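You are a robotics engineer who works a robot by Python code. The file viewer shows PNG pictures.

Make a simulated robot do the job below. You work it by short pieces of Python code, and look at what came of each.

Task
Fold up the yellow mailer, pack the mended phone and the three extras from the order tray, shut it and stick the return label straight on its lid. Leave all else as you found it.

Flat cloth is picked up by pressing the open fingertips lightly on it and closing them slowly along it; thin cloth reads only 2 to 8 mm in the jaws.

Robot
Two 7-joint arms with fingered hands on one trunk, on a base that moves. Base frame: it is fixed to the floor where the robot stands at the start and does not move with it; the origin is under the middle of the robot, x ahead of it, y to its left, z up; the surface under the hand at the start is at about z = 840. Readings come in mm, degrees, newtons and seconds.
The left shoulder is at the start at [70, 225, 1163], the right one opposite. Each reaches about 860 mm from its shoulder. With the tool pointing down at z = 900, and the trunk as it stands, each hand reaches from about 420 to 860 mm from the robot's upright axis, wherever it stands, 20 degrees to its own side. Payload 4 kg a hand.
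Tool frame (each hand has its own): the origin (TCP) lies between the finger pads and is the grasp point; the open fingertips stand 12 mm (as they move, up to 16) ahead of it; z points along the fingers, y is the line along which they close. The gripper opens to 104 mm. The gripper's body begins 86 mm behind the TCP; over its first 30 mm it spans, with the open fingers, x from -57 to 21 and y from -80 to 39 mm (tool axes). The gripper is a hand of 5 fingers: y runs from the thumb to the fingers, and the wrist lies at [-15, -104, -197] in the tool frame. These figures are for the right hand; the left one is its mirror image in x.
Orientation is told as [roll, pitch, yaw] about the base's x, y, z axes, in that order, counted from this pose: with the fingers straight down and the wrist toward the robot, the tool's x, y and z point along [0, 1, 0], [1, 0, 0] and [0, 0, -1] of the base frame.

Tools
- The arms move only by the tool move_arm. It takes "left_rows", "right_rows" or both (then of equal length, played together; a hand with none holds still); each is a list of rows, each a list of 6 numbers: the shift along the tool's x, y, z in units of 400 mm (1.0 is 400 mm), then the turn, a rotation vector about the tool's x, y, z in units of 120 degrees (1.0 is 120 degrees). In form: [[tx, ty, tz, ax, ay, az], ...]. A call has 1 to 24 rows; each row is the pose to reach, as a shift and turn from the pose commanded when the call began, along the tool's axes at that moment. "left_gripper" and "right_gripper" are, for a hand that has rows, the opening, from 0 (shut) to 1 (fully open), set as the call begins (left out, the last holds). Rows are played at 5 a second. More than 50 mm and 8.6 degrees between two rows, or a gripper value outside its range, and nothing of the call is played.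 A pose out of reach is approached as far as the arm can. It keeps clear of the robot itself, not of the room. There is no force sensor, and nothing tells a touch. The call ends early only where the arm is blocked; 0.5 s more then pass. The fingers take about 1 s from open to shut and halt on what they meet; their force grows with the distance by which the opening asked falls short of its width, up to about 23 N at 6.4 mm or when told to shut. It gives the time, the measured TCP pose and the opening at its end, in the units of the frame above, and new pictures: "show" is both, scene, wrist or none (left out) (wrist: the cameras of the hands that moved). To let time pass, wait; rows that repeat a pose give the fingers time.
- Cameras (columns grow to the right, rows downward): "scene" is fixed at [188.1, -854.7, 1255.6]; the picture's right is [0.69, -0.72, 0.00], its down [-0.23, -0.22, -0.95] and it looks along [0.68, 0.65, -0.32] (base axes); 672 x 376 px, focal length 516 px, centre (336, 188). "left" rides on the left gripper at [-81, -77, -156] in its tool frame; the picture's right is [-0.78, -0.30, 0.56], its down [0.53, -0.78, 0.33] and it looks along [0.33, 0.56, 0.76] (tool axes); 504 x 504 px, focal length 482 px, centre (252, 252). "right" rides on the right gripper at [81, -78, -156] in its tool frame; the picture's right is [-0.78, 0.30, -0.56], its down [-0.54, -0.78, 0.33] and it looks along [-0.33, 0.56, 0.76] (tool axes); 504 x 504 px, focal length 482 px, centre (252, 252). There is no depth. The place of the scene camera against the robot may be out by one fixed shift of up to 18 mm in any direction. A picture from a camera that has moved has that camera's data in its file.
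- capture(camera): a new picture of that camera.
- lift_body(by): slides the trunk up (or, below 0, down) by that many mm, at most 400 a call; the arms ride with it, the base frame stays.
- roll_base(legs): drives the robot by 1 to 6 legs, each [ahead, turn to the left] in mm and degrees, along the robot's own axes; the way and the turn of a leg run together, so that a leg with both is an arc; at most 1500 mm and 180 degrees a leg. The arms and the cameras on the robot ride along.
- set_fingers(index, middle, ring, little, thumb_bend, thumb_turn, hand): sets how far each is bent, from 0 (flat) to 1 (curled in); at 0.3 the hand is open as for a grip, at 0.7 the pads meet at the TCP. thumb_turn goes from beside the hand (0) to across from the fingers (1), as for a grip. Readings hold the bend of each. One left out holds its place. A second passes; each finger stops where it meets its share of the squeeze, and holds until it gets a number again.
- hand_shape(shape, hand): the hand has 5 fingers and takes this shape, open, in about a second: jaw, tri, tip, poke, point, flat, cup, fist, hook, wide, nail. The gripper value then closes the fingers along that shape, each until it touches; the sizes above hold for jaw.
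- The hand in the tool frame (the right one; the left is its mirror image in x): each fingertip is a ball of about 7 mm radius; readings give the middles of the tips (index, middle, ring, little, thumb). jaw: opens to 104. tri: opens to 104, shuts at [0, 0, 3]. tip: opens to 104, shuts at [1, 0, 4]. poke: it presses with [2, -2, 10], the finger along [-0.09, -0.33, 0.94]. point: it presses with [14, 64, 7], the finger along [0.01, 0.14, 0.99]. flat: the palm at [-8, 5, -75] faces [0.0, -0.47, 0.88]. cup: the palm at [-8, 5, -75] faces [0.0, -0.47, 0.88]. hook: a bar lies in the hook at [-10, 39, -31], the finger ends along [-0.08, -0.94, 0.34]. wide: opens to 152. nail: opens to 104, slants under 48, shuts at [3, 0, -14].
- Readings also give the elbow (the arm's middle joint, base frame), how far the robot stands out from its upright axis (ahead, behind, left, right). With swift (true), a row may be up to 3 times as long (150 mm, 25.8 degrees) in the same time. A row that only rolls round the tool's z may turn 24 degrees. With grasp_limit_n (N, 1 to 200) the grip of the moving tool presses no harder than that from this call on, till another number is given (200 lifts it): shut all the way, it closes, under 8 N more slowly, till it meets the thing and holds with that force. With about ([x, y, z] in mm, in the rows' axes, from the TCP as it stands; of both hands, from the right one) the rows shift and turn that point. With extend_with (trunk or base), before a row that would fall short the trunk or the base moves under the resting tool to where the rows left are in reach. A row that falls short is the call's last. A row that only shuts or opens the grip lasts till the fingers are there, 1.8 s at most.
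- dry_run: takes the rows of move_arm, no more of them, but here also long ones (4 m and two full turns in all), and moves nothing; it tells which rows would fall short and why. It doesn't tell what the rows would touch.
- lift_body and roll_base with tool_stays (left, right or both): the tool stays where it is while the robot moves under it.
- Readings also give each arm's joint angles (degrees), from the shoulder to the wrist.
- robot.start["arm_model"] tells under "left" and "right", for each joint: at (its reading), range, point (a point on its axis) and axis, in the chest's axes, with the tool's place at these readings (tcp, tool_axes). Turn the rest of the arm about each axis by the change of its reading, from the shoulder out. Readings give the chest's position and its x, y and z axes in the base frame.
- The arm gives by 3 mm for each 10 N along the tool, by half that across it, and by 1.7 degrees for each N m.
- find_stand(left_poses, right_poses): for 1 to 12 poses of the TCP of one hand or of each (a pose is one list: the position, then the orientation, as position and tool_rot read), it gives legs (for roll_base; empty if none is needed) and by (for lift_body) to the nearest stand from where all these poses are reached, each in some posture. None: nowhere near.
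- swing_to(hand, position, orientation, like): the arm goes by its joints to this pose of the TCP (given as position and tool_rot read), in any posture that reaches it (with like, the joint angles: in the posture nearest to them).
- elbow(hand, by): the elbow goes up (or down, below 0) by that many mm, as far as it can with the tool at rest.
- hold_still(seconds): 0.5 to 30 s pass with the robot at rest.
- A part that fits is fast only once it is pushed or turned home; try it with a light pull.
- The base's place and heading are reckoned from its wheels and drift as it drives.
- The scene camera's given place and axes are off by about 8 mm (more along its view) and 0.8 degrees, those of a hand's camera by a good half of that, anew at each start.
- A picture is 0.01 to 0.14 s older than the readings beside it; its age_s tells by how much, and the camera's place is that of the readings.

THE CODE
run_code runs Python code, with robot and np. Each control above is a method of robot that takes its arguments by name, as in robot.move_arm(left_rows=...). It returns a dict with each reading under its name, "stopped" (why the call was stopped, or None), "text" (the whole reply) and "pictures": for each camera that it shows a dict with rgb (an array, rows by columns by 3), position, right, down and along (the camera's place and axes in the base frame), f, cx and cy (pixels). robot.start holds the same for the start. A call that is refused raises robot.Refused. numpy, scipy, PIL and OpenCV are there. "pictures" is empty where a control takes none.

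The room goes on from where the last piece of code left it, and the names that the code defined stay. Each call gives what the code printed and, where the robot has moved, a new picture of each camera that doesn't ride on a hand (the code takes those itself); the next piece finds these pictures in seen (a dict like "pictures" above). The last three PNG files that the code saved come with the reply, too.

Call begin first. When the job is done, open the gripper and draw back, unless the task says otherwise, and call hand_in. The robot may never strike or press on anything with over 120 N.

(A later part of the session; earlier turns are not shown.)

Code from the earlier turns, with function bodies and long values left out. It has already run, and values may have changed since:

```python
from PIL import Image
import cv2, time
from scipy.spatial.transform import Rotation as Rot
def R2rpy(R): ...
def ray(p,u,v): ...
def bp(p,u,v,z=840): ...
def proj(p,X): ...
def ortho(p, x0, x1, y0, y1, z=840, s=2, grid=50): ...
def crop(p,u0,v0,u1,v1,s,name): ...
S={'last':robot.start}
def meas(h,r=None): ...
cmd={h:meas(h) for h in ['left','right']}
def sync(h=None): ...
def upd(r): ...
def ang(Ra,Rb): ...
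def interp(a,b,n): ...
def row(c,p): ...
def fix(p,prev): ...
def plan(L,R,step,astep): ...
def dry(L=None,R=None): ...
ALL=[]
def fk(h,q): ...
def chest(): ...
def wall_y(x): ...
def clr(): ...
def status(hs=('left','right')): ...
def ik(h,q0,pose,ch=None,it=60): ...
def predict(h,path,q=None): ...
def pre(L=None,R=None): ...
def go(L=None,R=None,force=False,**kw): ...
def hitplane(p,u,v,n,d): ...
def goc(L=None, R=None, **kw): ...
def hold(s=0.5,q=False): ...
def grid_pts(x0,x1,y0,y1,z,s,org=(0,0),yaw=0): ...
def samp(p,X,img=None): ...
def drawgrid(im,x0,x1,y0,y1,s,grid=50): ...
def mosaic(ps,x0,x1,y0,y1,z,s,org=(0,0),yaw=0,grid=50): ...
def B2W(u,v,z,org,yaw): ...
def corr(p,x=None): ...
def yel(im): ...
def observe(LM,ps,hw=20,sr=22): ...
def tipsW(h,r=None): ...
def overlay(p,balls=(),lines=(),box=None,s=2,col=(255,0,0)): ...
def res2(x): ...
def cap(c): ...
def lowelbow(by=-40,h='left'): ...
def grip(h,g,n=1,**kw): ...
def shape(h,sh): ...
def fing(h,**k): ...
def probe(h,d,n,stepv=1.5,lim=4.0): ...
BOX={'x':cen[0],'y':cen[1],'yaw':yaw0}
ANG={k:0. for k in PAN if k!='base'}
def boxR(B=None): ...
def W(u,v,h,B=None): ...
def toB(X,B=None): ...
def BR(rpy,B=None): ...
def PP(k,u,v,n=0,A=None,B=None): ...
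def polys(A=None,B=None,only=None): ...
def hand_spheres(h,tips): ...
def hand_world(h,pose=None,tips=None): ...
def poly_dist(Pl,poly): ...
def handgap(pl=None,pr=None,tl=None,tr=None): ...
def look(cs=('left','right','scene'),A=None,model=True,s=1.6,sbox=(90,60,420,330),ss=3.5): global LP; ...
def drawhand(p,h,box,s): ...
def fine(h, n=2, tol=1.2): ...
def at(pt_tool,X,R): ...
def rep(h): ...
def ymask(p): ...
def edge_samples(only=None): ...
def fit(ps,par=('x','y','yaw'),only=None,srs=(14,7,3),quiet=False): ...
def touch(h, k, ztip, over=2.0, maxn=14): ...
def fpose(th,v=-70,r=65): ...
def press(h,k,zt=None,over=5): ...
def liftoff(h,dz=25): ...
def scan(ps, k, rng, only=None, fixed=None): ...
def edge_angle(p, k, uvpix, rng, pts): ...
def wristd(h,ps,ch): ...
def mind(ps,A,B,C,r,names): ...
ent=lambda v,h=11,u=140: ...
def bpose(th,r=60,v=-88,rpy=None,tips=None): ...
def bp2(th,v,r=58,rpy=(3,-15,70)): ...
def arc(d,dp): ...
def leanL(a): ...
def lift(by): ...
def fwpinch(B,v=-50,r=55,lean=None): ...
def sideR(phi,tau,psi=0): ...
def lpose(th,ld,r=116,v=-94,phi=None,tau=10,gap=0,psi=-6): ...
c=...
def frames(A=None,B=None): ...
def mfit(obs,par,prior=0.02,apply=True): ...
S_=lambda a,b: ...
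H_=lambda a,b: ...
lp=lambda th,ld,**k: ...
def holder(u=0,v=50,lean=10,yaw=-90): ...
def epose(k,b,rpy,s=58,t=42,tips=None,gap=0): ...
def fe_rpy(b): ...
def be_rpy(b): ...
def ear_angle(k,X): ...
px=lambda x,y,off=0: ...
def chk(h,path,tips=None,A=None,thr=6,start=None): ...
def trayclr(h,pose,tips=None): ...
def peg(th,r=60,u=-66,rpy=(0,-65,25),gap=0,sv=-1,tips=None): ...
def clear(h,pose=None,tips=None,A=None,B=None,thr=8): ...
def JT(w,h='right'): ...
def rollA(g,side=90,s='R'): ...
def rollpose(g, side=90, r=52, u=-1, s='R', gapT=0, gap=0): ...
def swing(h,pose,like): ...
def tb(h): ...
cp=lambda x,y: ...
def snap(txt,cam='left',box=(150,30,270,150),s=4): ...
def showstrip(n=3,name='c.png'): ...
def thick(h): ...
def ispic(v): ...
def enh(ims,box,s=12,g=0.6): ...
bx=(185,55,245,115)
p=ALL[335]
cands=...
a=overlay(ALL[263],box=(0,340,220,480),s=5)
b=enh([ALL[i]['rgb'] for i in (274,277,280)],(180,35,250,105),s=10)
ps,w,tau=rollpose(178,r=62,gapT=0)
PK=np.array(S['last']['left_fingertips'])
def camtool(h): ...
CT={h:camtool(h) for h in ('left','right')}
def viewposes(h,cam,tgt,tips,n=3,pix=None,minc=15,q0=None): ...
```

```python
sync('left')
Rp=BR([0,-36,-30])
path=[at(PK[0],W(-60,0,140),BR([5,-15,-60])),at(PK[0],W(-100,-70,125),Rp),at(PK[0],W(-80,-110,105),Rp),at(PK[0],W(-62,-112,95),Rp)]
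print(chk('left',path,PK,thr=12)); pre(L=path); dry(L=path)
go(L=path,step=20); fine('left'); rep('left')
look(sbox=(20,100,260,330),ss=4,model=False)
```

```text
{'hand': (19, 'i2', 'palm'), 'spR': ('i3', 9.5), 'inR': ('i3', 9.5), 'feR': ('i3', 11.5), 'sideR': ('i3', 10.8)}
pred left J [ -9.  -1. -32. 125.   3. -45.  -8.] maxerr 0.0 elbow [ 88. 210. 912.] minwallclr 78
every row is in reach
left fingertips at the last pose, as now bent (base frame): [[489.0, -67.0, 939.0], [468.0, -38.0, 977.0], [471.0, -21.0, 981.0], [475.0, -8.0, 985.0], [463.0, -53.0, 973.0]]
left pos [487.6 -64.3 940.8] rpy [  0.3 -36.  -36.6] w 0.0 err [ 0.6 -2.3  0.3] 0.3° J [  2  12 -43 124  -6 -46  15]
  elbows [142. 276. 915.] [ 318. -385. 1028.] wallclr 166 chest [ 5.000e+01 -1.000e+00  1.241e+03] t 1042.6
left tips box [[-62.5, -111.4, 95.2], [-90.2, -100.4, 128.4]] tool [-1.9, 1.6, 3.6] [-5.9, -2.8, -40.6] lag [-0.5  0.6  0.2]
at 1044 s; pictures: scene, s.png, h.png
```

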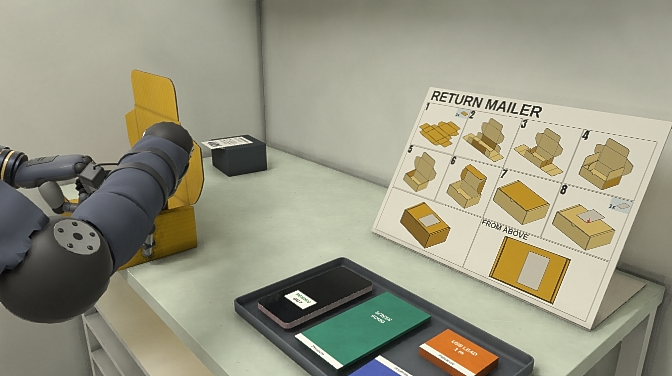

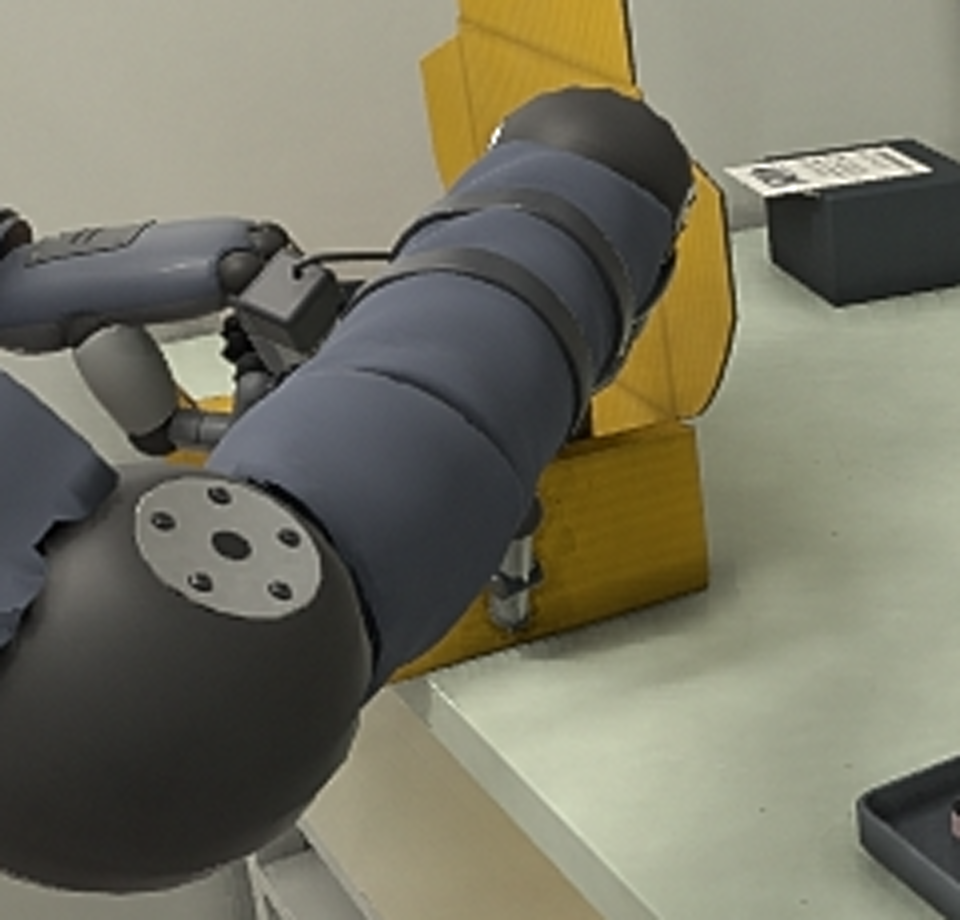

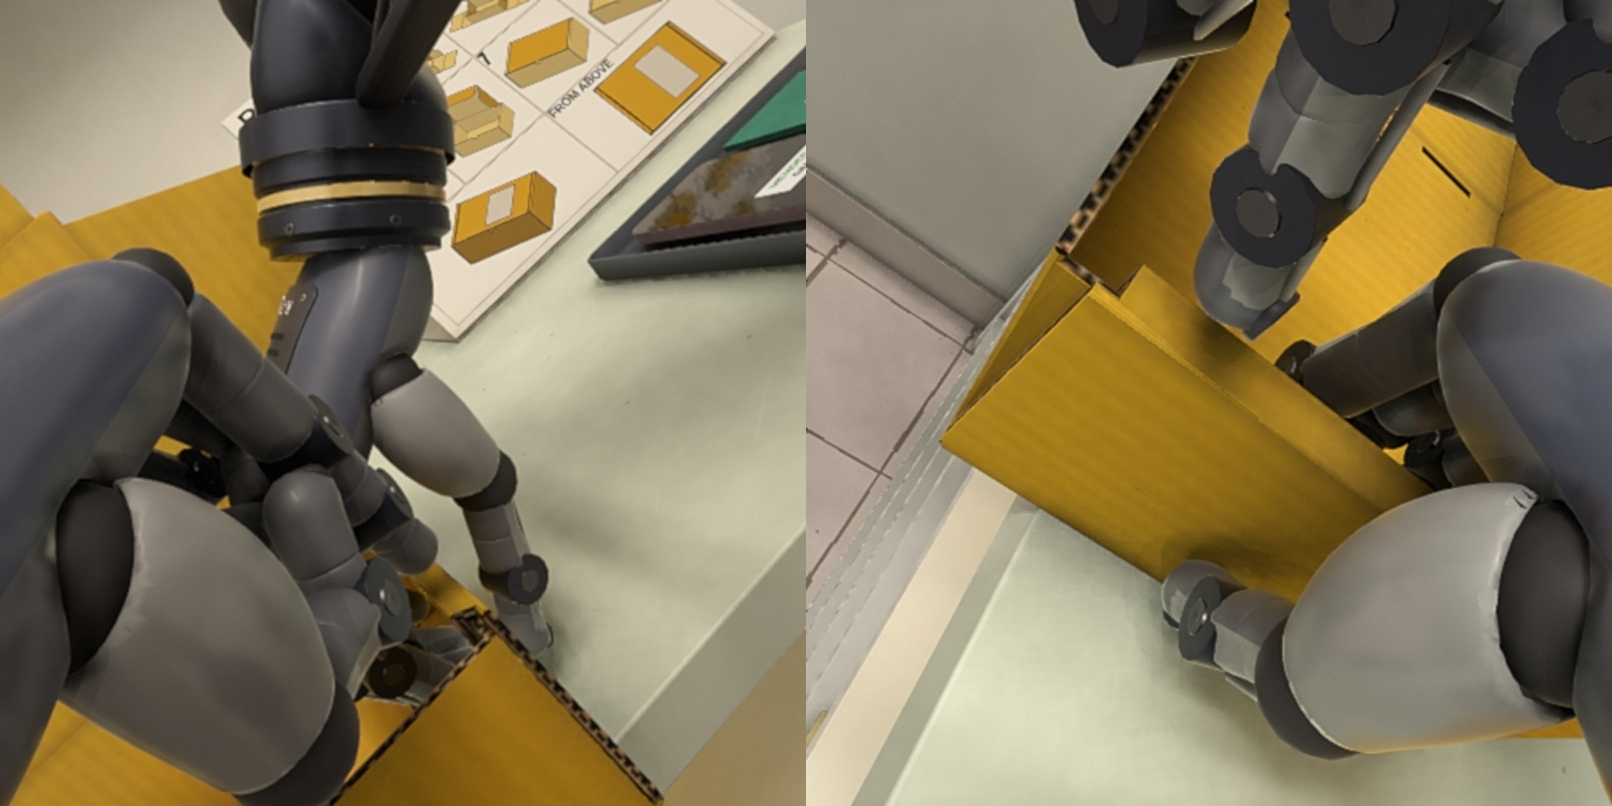

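```python
ims=[cap('left')['rgb'] for i in range(6)]; p=ALL[-1]
bx=(265,360,335,430)
a=enh(ims,bx,s=12,g=0.7)
b=overlay(p,lines=polys(only=['spR','inR','sideR','front','feR']),box=bx,s=12)
Image.fromarray(np.hstack([a,b])).save('c.png'); print(toB(p['position']))
Image.fromarray(overlay(p,lines=polys(only=['spR','inR','sideR','front','feR']),box=(200,300,440,504),s=4)).save('d.png')
```

```text
[-238.5118375  -104.13822141  177.7       ]
at 1044 s; pictures: c.png, d.png
```

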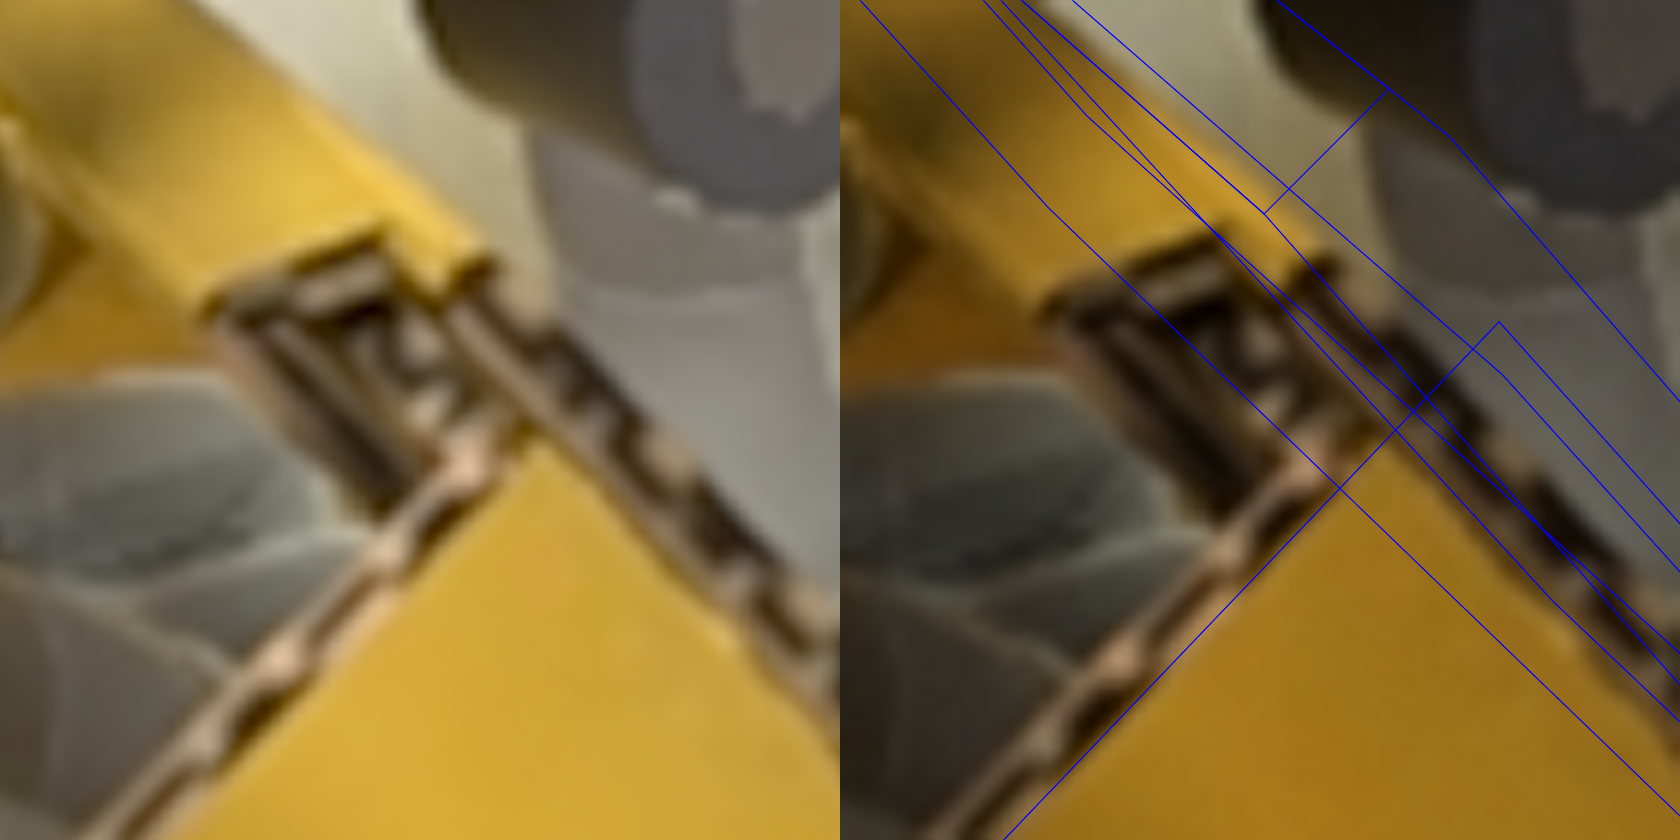

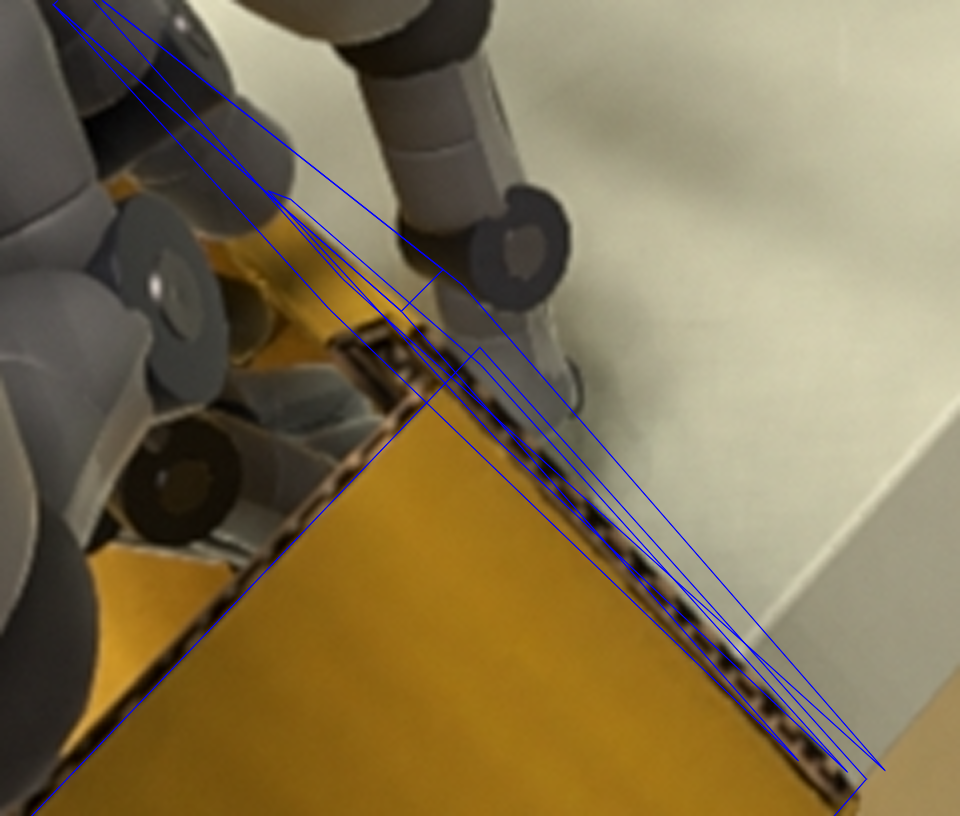

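```python
eu=boxR()[:,0]; ev=boxR()[:,1]
def hitu(p,px,u): 
    d=ray(p,*px); o=p['position']; t=(u-toB(o)[0])/(d@boxR()[:,0]); return toB(o+t*d)
for q in [(215,305),(385,235)]: print(hitu(p,(265+(q[0]+.5)/12-.5,360+(q[1]+.5)/12-.5),-73).round(1))
print('tipL',toB(tipsW('left')[0]).round(1),tb('right'))
grip('right',4/104,n=3)
go(L=(cmd['left'][0]+eu*20,None),R=(cmd['right'][0]+eu*20,None),step=4)
BOX['x']+=20*eu[0]; BOX['y']+=20*eu[1]
look(sbox=(20,100,260,330),ss=4,model=True)
p=LP['left']; Image.fromarray(overlay(p,balls=[tipsW('left')[0]],box=(220,290,360,430),s=6)).save('c.png')
```

```text
[ -73.  -106.3   80.7]
[ -73.  -111.8   78.1]
tipL [ -62.5 -111.4   95.2] [[-18.2, -99.7, 16.5], [-1.6, -99.7, 17.5], [15.5, -98.9, 19.8], [-13.3, -120.6, 19.1]]
left pos [507.6 -64.3 940.1] rpy [  0.4 -35.9 -36.1] w 0.0 err [ 0.7 -0.1 -0.4] 0.5° J [  6  13 -44 122  -5 -46  19]
right pos [559.  -73.9 863.8] rpy [-0.1 -0.2 85.4] w 9.0 err [0.7 0.8 0.3] 0.3° J [ 43  30 -52  89  76 -70 -46]
  elbows [170. 286. 922.] [ 326. -378. 1030.] wallclr 154 chest [ 5.00e+01 -1.00e+00  1.24e+03] t 1046.8
at 1047 s; pictures: scene, s.png, h.png, c.png
```

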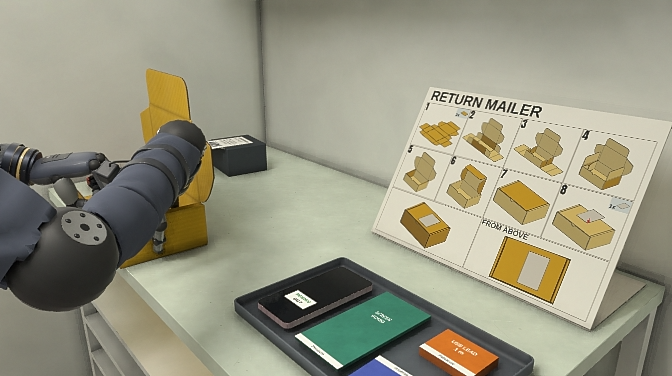

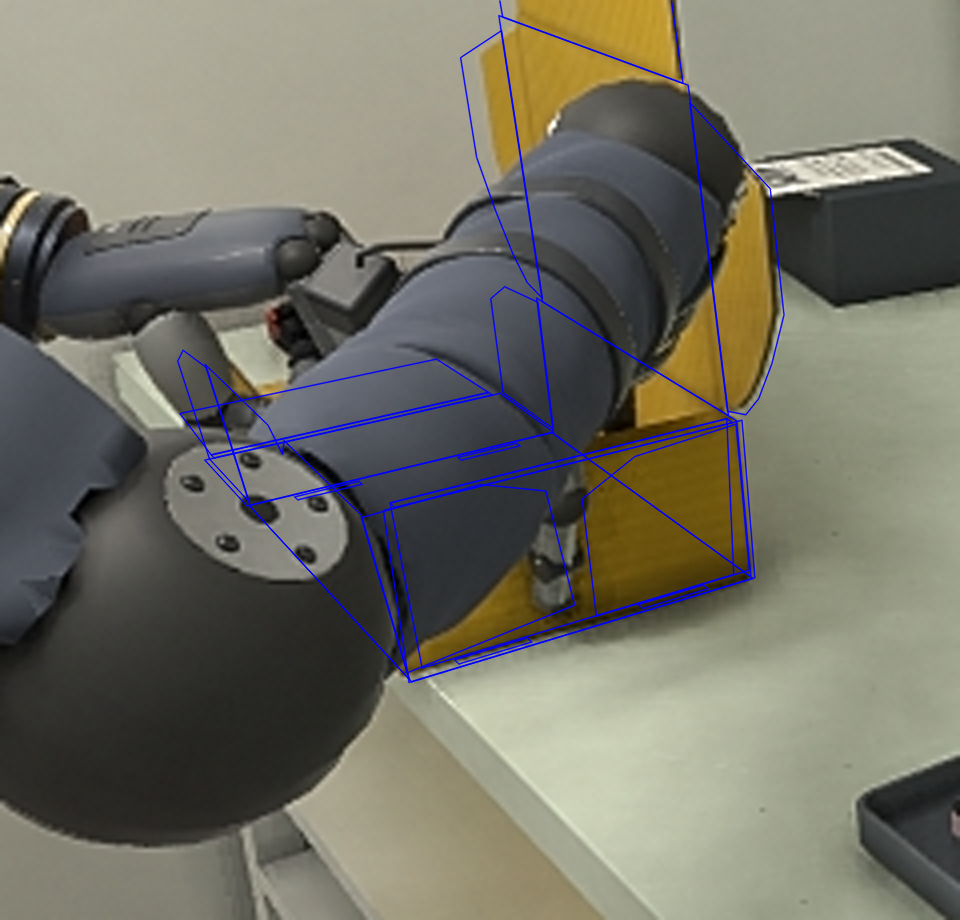

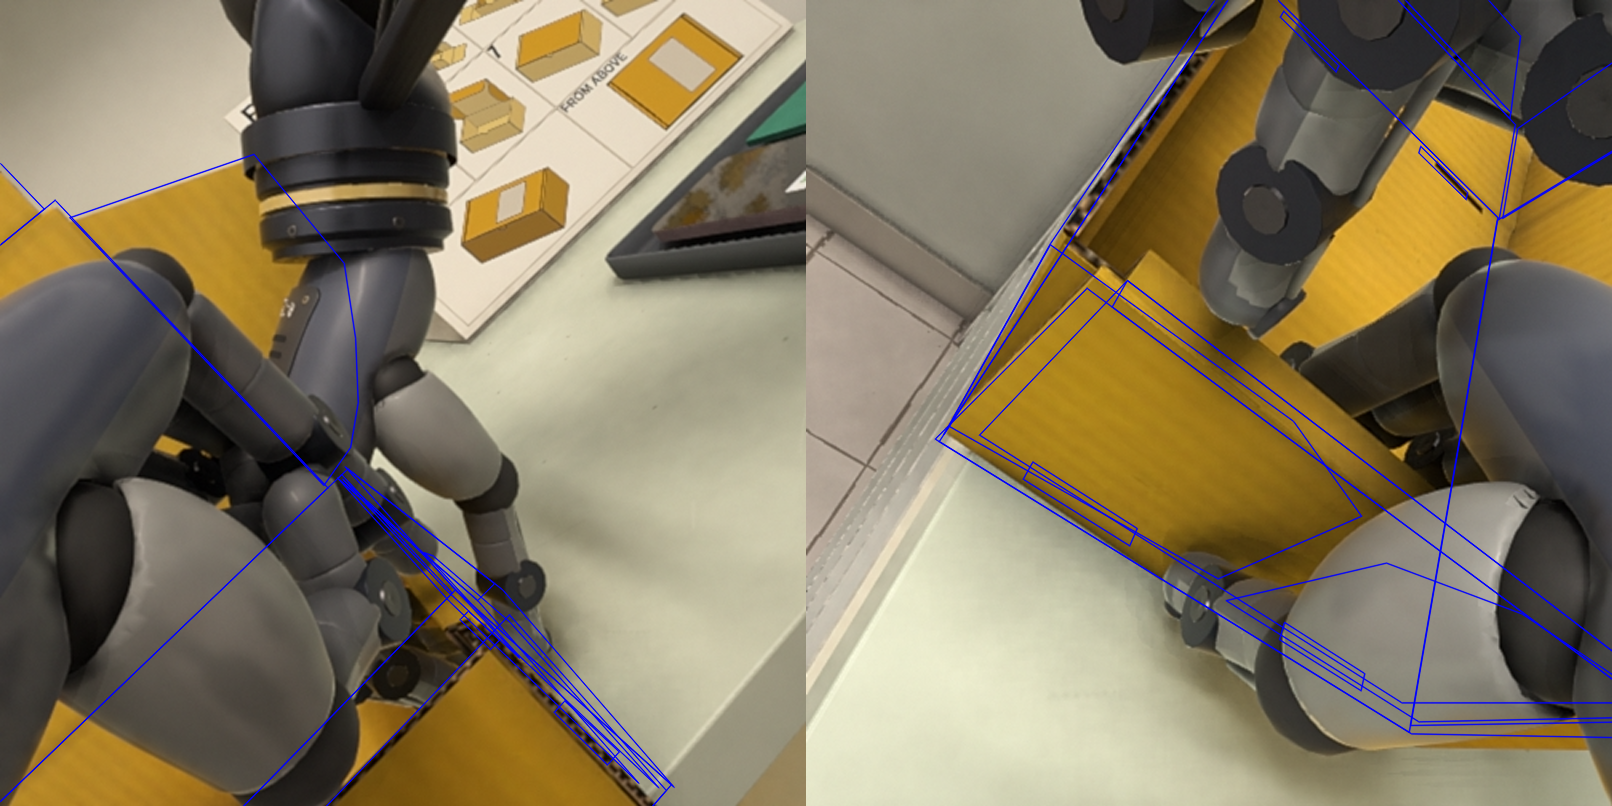

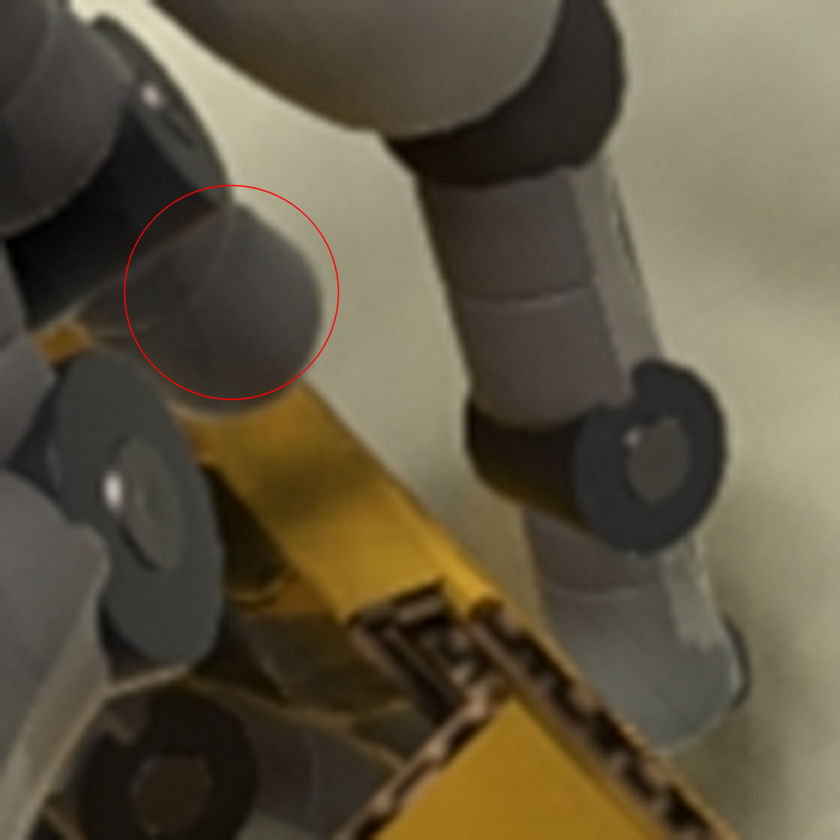

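```python
cpx=lambda q,b,s:(b[0]+(q[0]+.5)/s-.5,b[1]+(q[1]+.5)/s-.5)
e=hitu(p,cpx((350,620),(220,290),6),-73); t=hitu(p,cpx((215,305),(220,290),6),toB(tipsW('left')[0])[0]); print(e,t)
dv=(e[1]-1.2)-t[1]
grip('right',10/104,n=3); print(thick('right'))
go(L=(cmd['left'][0]+ev*dv+eu*3-[0,0,4],None),step=4,quiet=True)
strip=[]; bx=(245,345,335,435)
snap('start',box=bx,s=5)
for i in range(8):
    go(L=(cmd['left'][0]-[0,0,2],None),quiet=True)
    lag=meas('left')[0]-cmd['left'][0]; print(i,toB(tipsW('left')[0]).round(1),lag.round(1),thick('right')); snap('%d lag %.1f'%(i,lag[2]),box=bx,s=5)
    if lag[2]>7: break
showstrip()
```

```text
[ -73.         -102.99845428   78.38430901] [ -61.2548617  -110.70110191   94.79643045]
6.5
0 [ -59.2 -106.2   89.7] [-0.3 -0.7  0.7] 7.6
1 [ -59.5 -105.7   88.1] [-0.6 -0.2  1.1] 8.1
2 [ -60.  -104.5   86.1] [-0.9  1.1  1.1] 9.4
3 [ -59.  -105.1   83.7] [0.  0.3 0.7] 9.1
4 [ -58.9 -105.6   83.4] [ 0.  -0.1  2.4] 8.8
5 [ -59.7 -105.1   84. ] [-0.5  0.2  4.2] 8.0
6 [ -59.2 -104.4   83.7] [-0.5  1.8  6.6] 8.9
7 [ -59.1 -105.4   84.1] [-1.6  1.5  8. ] 8.9
at 1055 s; pictures: scene, c.png
```

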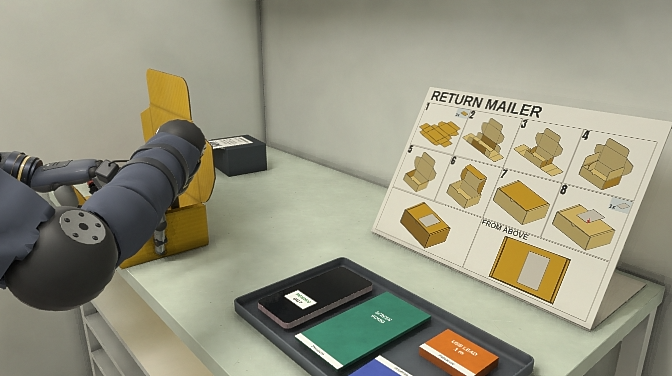

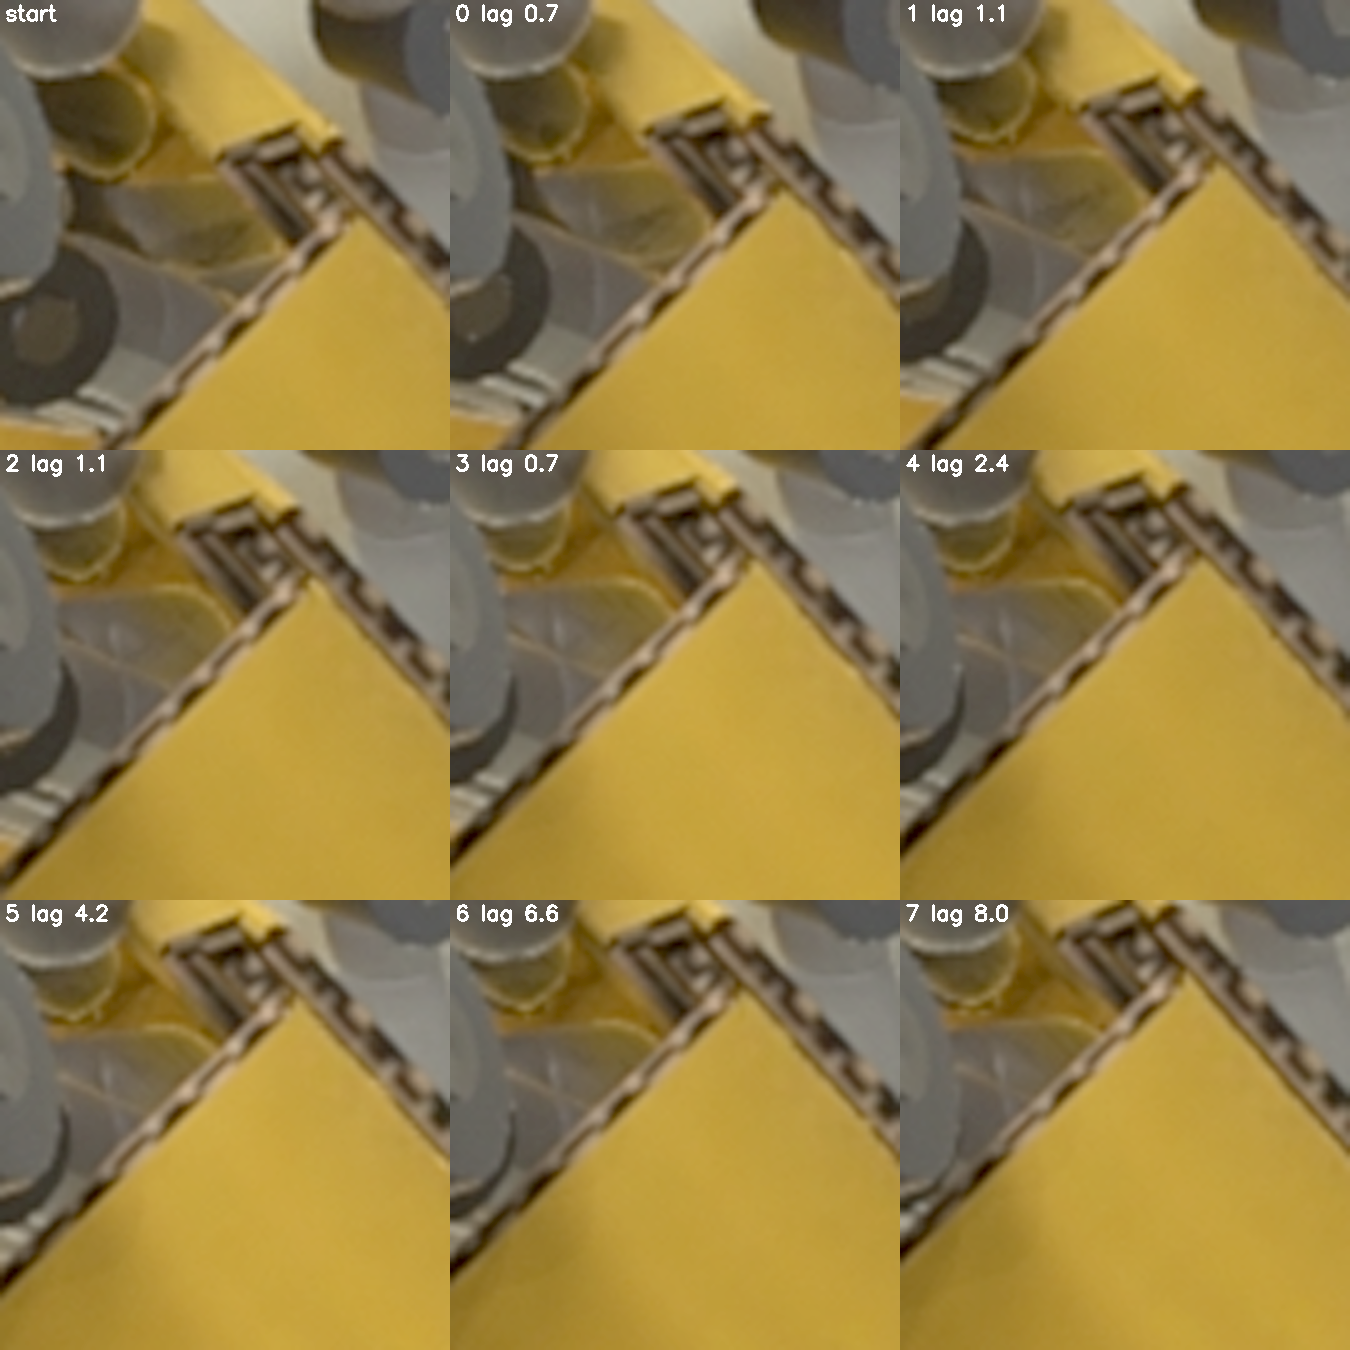

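```python
ims=[cap('left')['rgb'] for i in range(4)]
a=enh(ims,(235,305,325,395),s=10,g=0.7)
b=overlay(cap('right'),box=(130,110,355,335),s=4)
Image.fromarray(np.hstack([a,b])).save('c.png'); print(S['last']['left_fingertips'])
```

```text
[[-2.2, 3.8, 3.9], [8.9, -4.1, -47.5], [25.1, -8.1, -54.9], [36.8, -8.7, -61.1], [-5.9, -2.8, -40.6]]
at 1055 s; pictures: c.png
```

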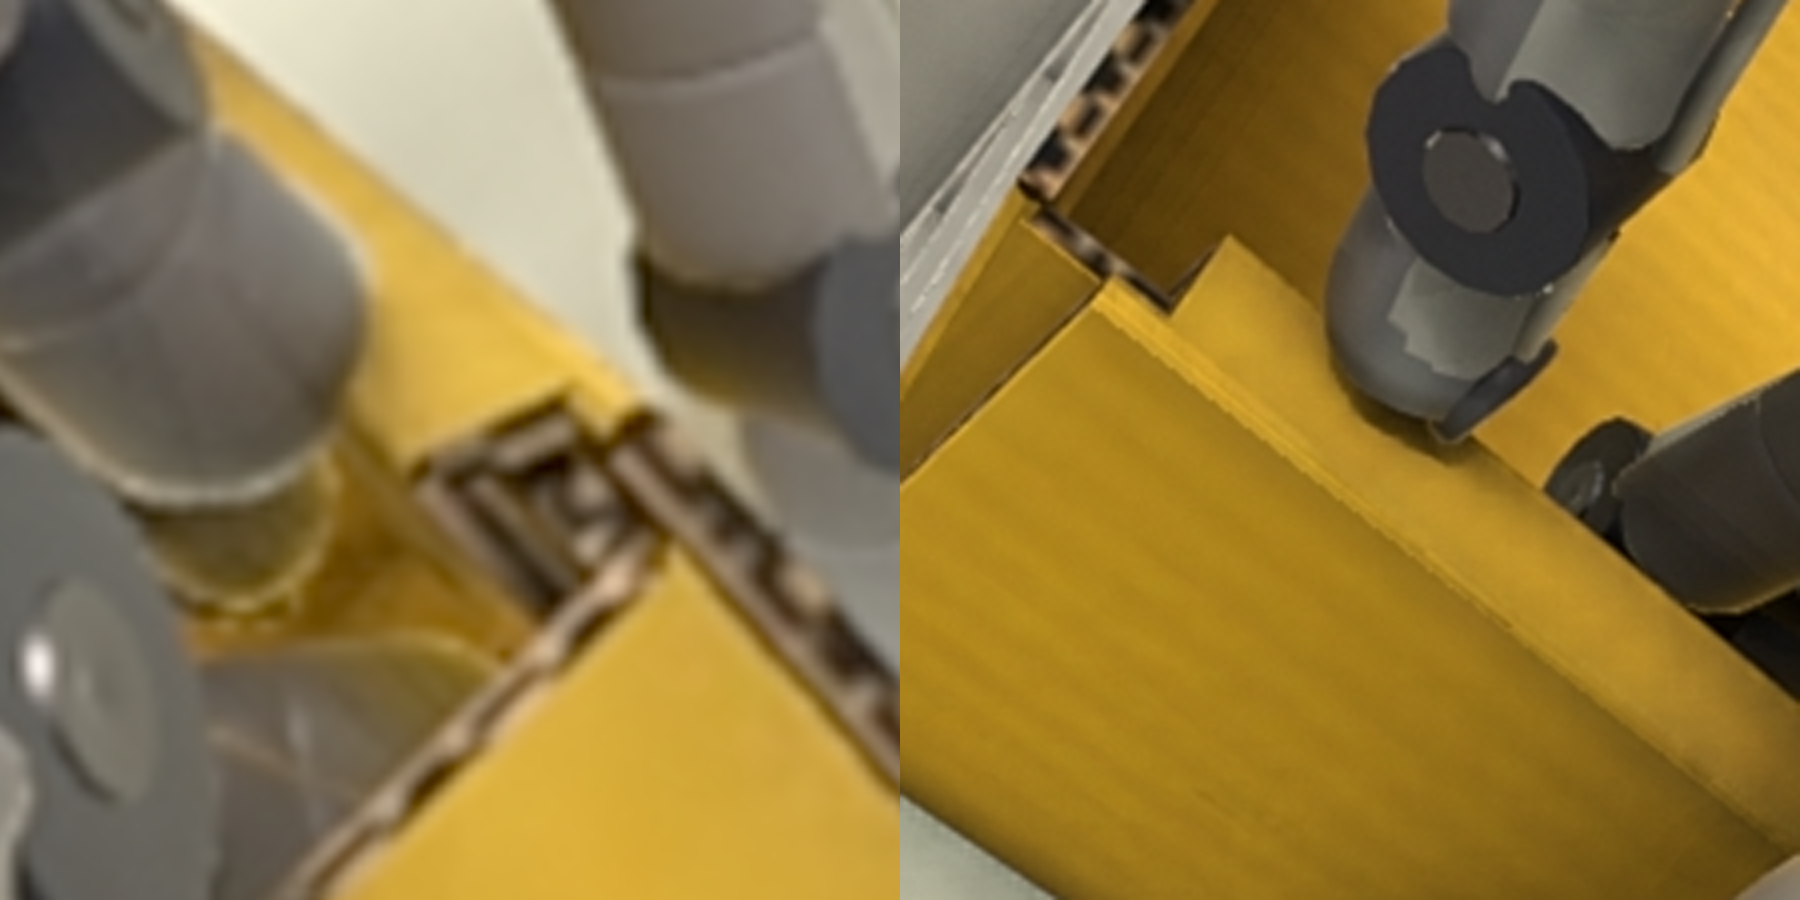

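```python
strip=[]; bx=(235,300,325,390)
snap('now',box=bx,s=5)
go(L=(cmd['left'][0]-ev*1.5,None),quiet=True)
for i in range(2):
    go(L=(cmd['left'][0]-[0,0,2.5],None),quiet=True)
    lag=meas('left')[0]-cmd['left'][0]; print(i,toB(tipsW('left')[0]).round(1),lag.round(1),thick('right')); snap('%d lag %.1f'%(i,lag[2]),box=bx,s=5)
grip('right',0,n=4); print(toB(tipsW('left')[0]).round(1),thick('right'),tb('right')); snap('shut',box=bx,s=5)
hold(5,True)
grip('right',9/104,n=4); print(toB(tipsW('left')[0]).round(1),thick('right'),tb('right')); snap('w9',box=bx,s=5)
grip('right',14/104,n=4); print(toB(tipsW('left')[0]).round(1),thick('right'),tb('right')); snap('w14',box=bx,s=5)
showstrip()
```

```text
0 [ -59.3 -105.8   81.3] [1.2 0.3 8.6] 8.9
1 [ -60.8 -107.6   80.5] [-0.4 -0.2  9.8] 8.9
[ -60.7 -107.6   80.6] 2.2 [[-18.1, -104.5, 17.6], [0.3, -104.1, 18.9], [16.0, -103.4, 22.3], [-10.9, -121.6, 20.4]]
[ -58.6 -108.7   79.8] 7.5 [[-17.9, -102.4, 17.3], [-1.5, -103.4, 19.1], [15.8, -103.1, 21.7], [-12.1, -125.4, 19.7]]
[ -58.3 -108.5   79.9] 10.3 [[-17.4, -99.5, 16.8], [-0.8, -100.3, 19.0], [15.3, -98.8, 21.7], [-11.9, -125.3, 19.6]]
at 1066 s; pictures: scene, c.png
```

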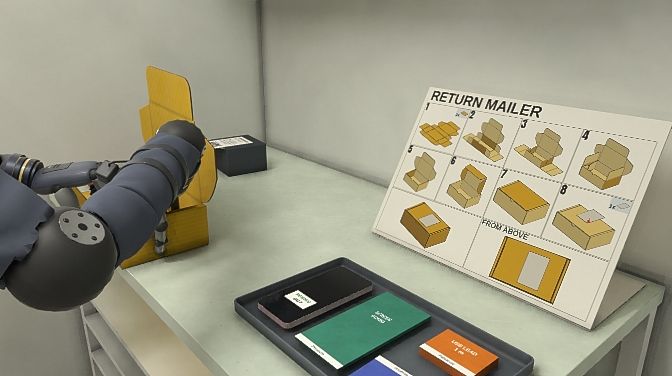

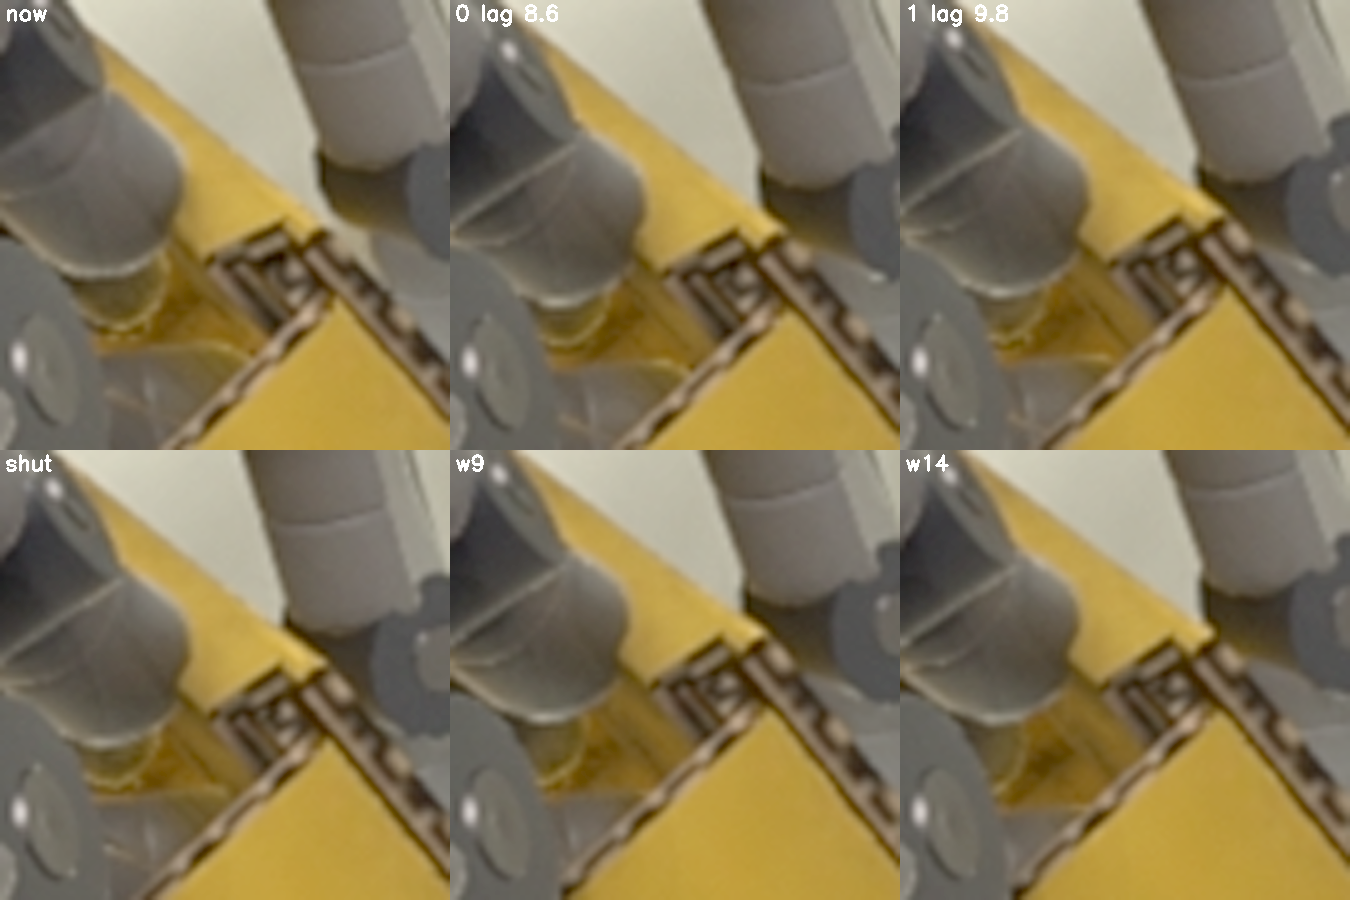

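```python
strip=[]
grip('right',30/104,n=4); print(thick('right'),tb('right')); snap('w30',box=bx,s=5)
go(L=(cmd['left'][0]+[0,0,9],None),step=3,quiet=True); snap('up9',box=bx,s=5)
go(L=(cmd['left'][0]+[0,0,12],None),step=4,quiet=True); snap('up21',box=(255,340,345,430),s=5)
showstrip()
look(('left','right'),model=False)
```

```text
29.6 [[-16.7, -91.0, 17.7], [-1.2, -90.5, 18.6], [15.8, -89.2, 22.4], [-10.6, -135.5, 19.1]]
at 1069 s; pictures: scene, c.png, h.png
```

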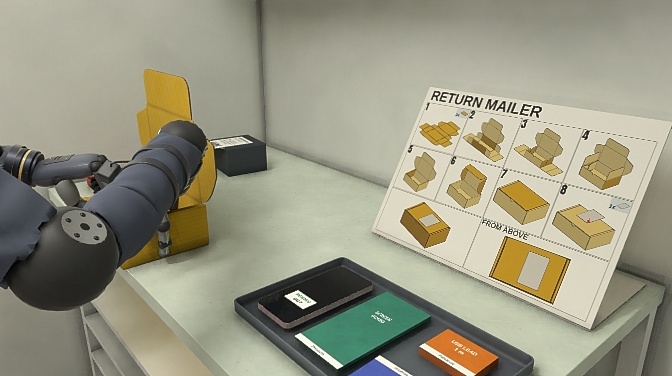

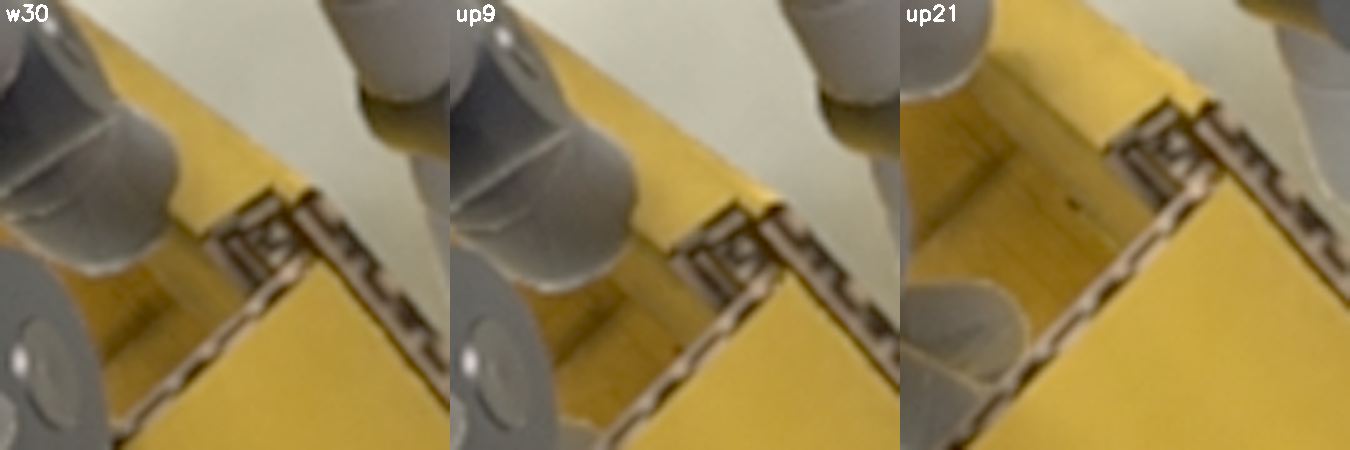

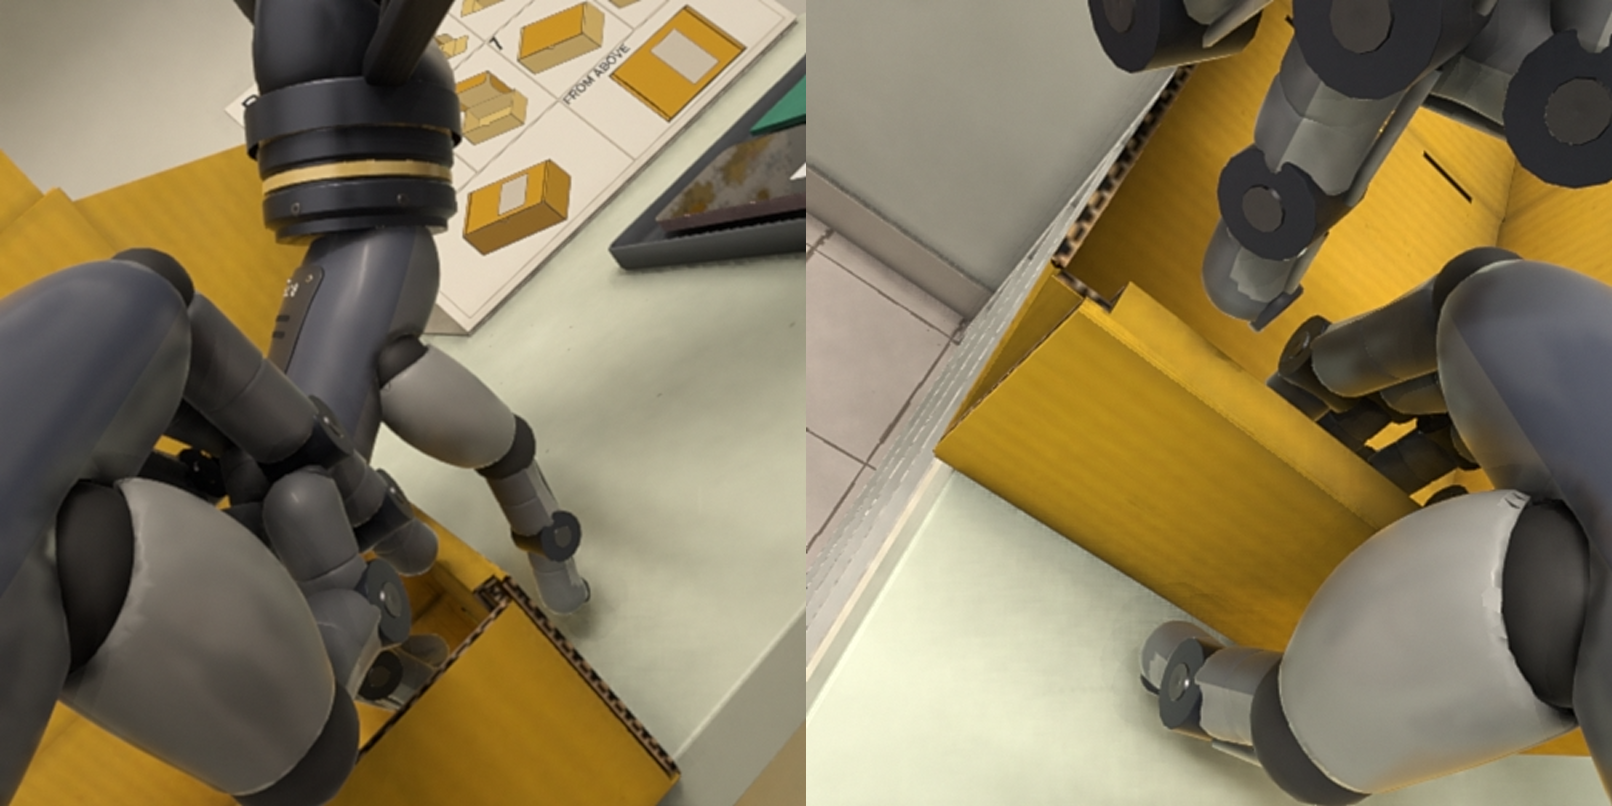

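```python
grip('right',45/104,n=3)
sync('left'); sync('right')
go(L=[(cmd['left'][0]+[-20,30,25],None),(W(-20,40,120),BR([0,0,-80]))],step=20,quiet=True)
go(R=(cmd['right'][0]+[0,0,90],None),step=12,quiet=True)
go(R=(cmd['right'][0]+[-70,-80,40],BR([0,-25,60])))
look()
fit(list(LP.values()),par=('x','y','yaw','back','front','sideR'))
look(sbox=(20,100,260,330),ss=4)
ims=[cap('left')['rgb'] for i in range(4)]; c=proj(ALL[-1],W(0,-110,0)).round().astype(int); print(c)
Image.fromarray(enh(ims,(max(c[0]-90,0),max(c[1]-90,0),c[0]+90,c[1]+90),s=6,g=0.7)).save('c.png')
```

```text
Traceback (most recent call last):
  File "code130", line 4, in <module>
    go(L=[(cmd['left'][0]+[-20,30,25],None),(W(-20,40,120),BR([0,0,-80]))],step=20,quiet=True)
    ~~^^^^^^^^^^^^^^^^^^^^^^^^^^^^^^^^^^^^^^^^^^^^^^^^^^^^^^^^^^^^^^^^^^^^^^^^^^^^^^^^^^^^^^^^
  File "code8", line 36, in go
    if m<22 and m<clr()-3: raise RuntimeError('predicted wall clearance %.0f'%m)
                           ^^^^^^^^^^^^^^^^^^^^^^^^^^^^^^^^^^^^^^^^^^^^^^^^^^^^^
RuntimeError: predicted wall clearance 10
at 1071 s; pictures: scene
```

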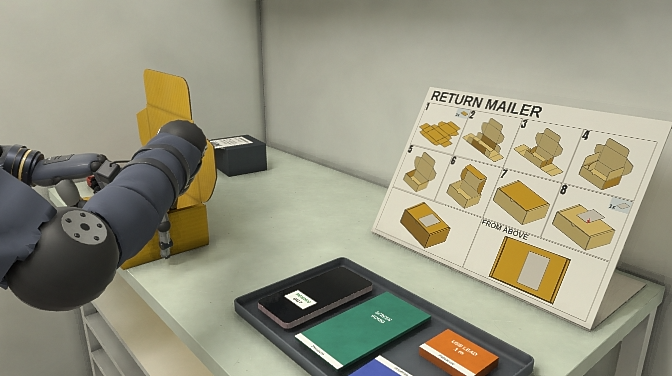

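```python
go(L=(cmd['left'][0]+[-20,30,30],None),step=20,quiet=True)
lowelbow(-15); sync('left'); status(['left'])
tg=(W(-20,10,115),BR([0,-5,-75])); pre(L=tg); print(chk('left',[tg],PK,thr=15))
go(L=tg,step=25)
go(R=(cmd['right'][0]+[0,0,90],None),step=12,quiet=True)
go(R=(cmd['right'][0]+[-70,-80,40],BR([0,-25,60])))
look()
fit(list(LP.values()),par=('x','y','yaw','back','front','sideR'))
look(sbox=(20,100,260,330),ss=4)
ims=[cap('left')['rgb'] for i in range(4)]; c=proj(ALL[-1],W(0,-110,0)).round().astype(int); print(c)
Image.fromarray(enh(ims,(max(c[0]-90,0),max(c[1]-90,0),c[0]+90,c[1]+90),s=6,g=0.7)).save('c.png')
```

```text
left pos [490.  -29.3 966.4] rpy [  0.4 -35.9 -36.1] w 0.0 err [-1.4  1.3  0.9] 0.0° J [  0  13 -37 130   2 -49   9]
  elbows [137. 284. 921.] [ 325. -379. 1034.] wallclr 159 chest [  49.   -0. 1240.] t 1073.2
left pos [490.  -29.3 966.4] rpy [  0.4 -35.9 -36.1] w 0.0 err [0. 0. 0.] 0.0° J [  0  13 -37 130   2 -49   9]
  elbows [137. 284. 921.] [ 325. -379. 1034.] wallclr 159 chest [  49.   -0. 1240.] t 1073.2
pred left J [ 46.  29. -44.  97.  76. -76. -34.] maxerr 0.1 elbow [ 344.  371. 1046.] minwallclr 44
{'hand': (36, 'i3', 'palm')}
left pos [565.2  48.1 955.5] rpy [ -0.1  -5.4 -81.4] w 0.0 err [ 1.8 -0.9 -3. ] 0.5° J [ 46  29 -44  97  76 -76 -34]
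  elbows [ 345.  369. 1046.] [ 325. -379. 1034.] wallclr 54 chest [  48.   -0. 1240.] t 1075.3
right pos [ 489.6 -155.1  993.5] rpy [  0.3 -25.   53.9] w 44.3 err [ 0.3 -1.3 -1.7] 0.3° J [ 12  63 -24 129  75 -38 -14]
  elbows [ 345.  372. 1048.] [ 169. -514. 1088.] wallclr 51 chest [  50.    0. 1241.] t 1079.0
fit {'x': 584.1, 'y': 34.0, 'yaw': -6.0, 'back': 89.8, 'front': 84.5, 'sideR': 93.2} n [151, 208, 322] med 0.67
[316 231]
at 1079 s; pictures: scene, s.png, h.png, c.png
```

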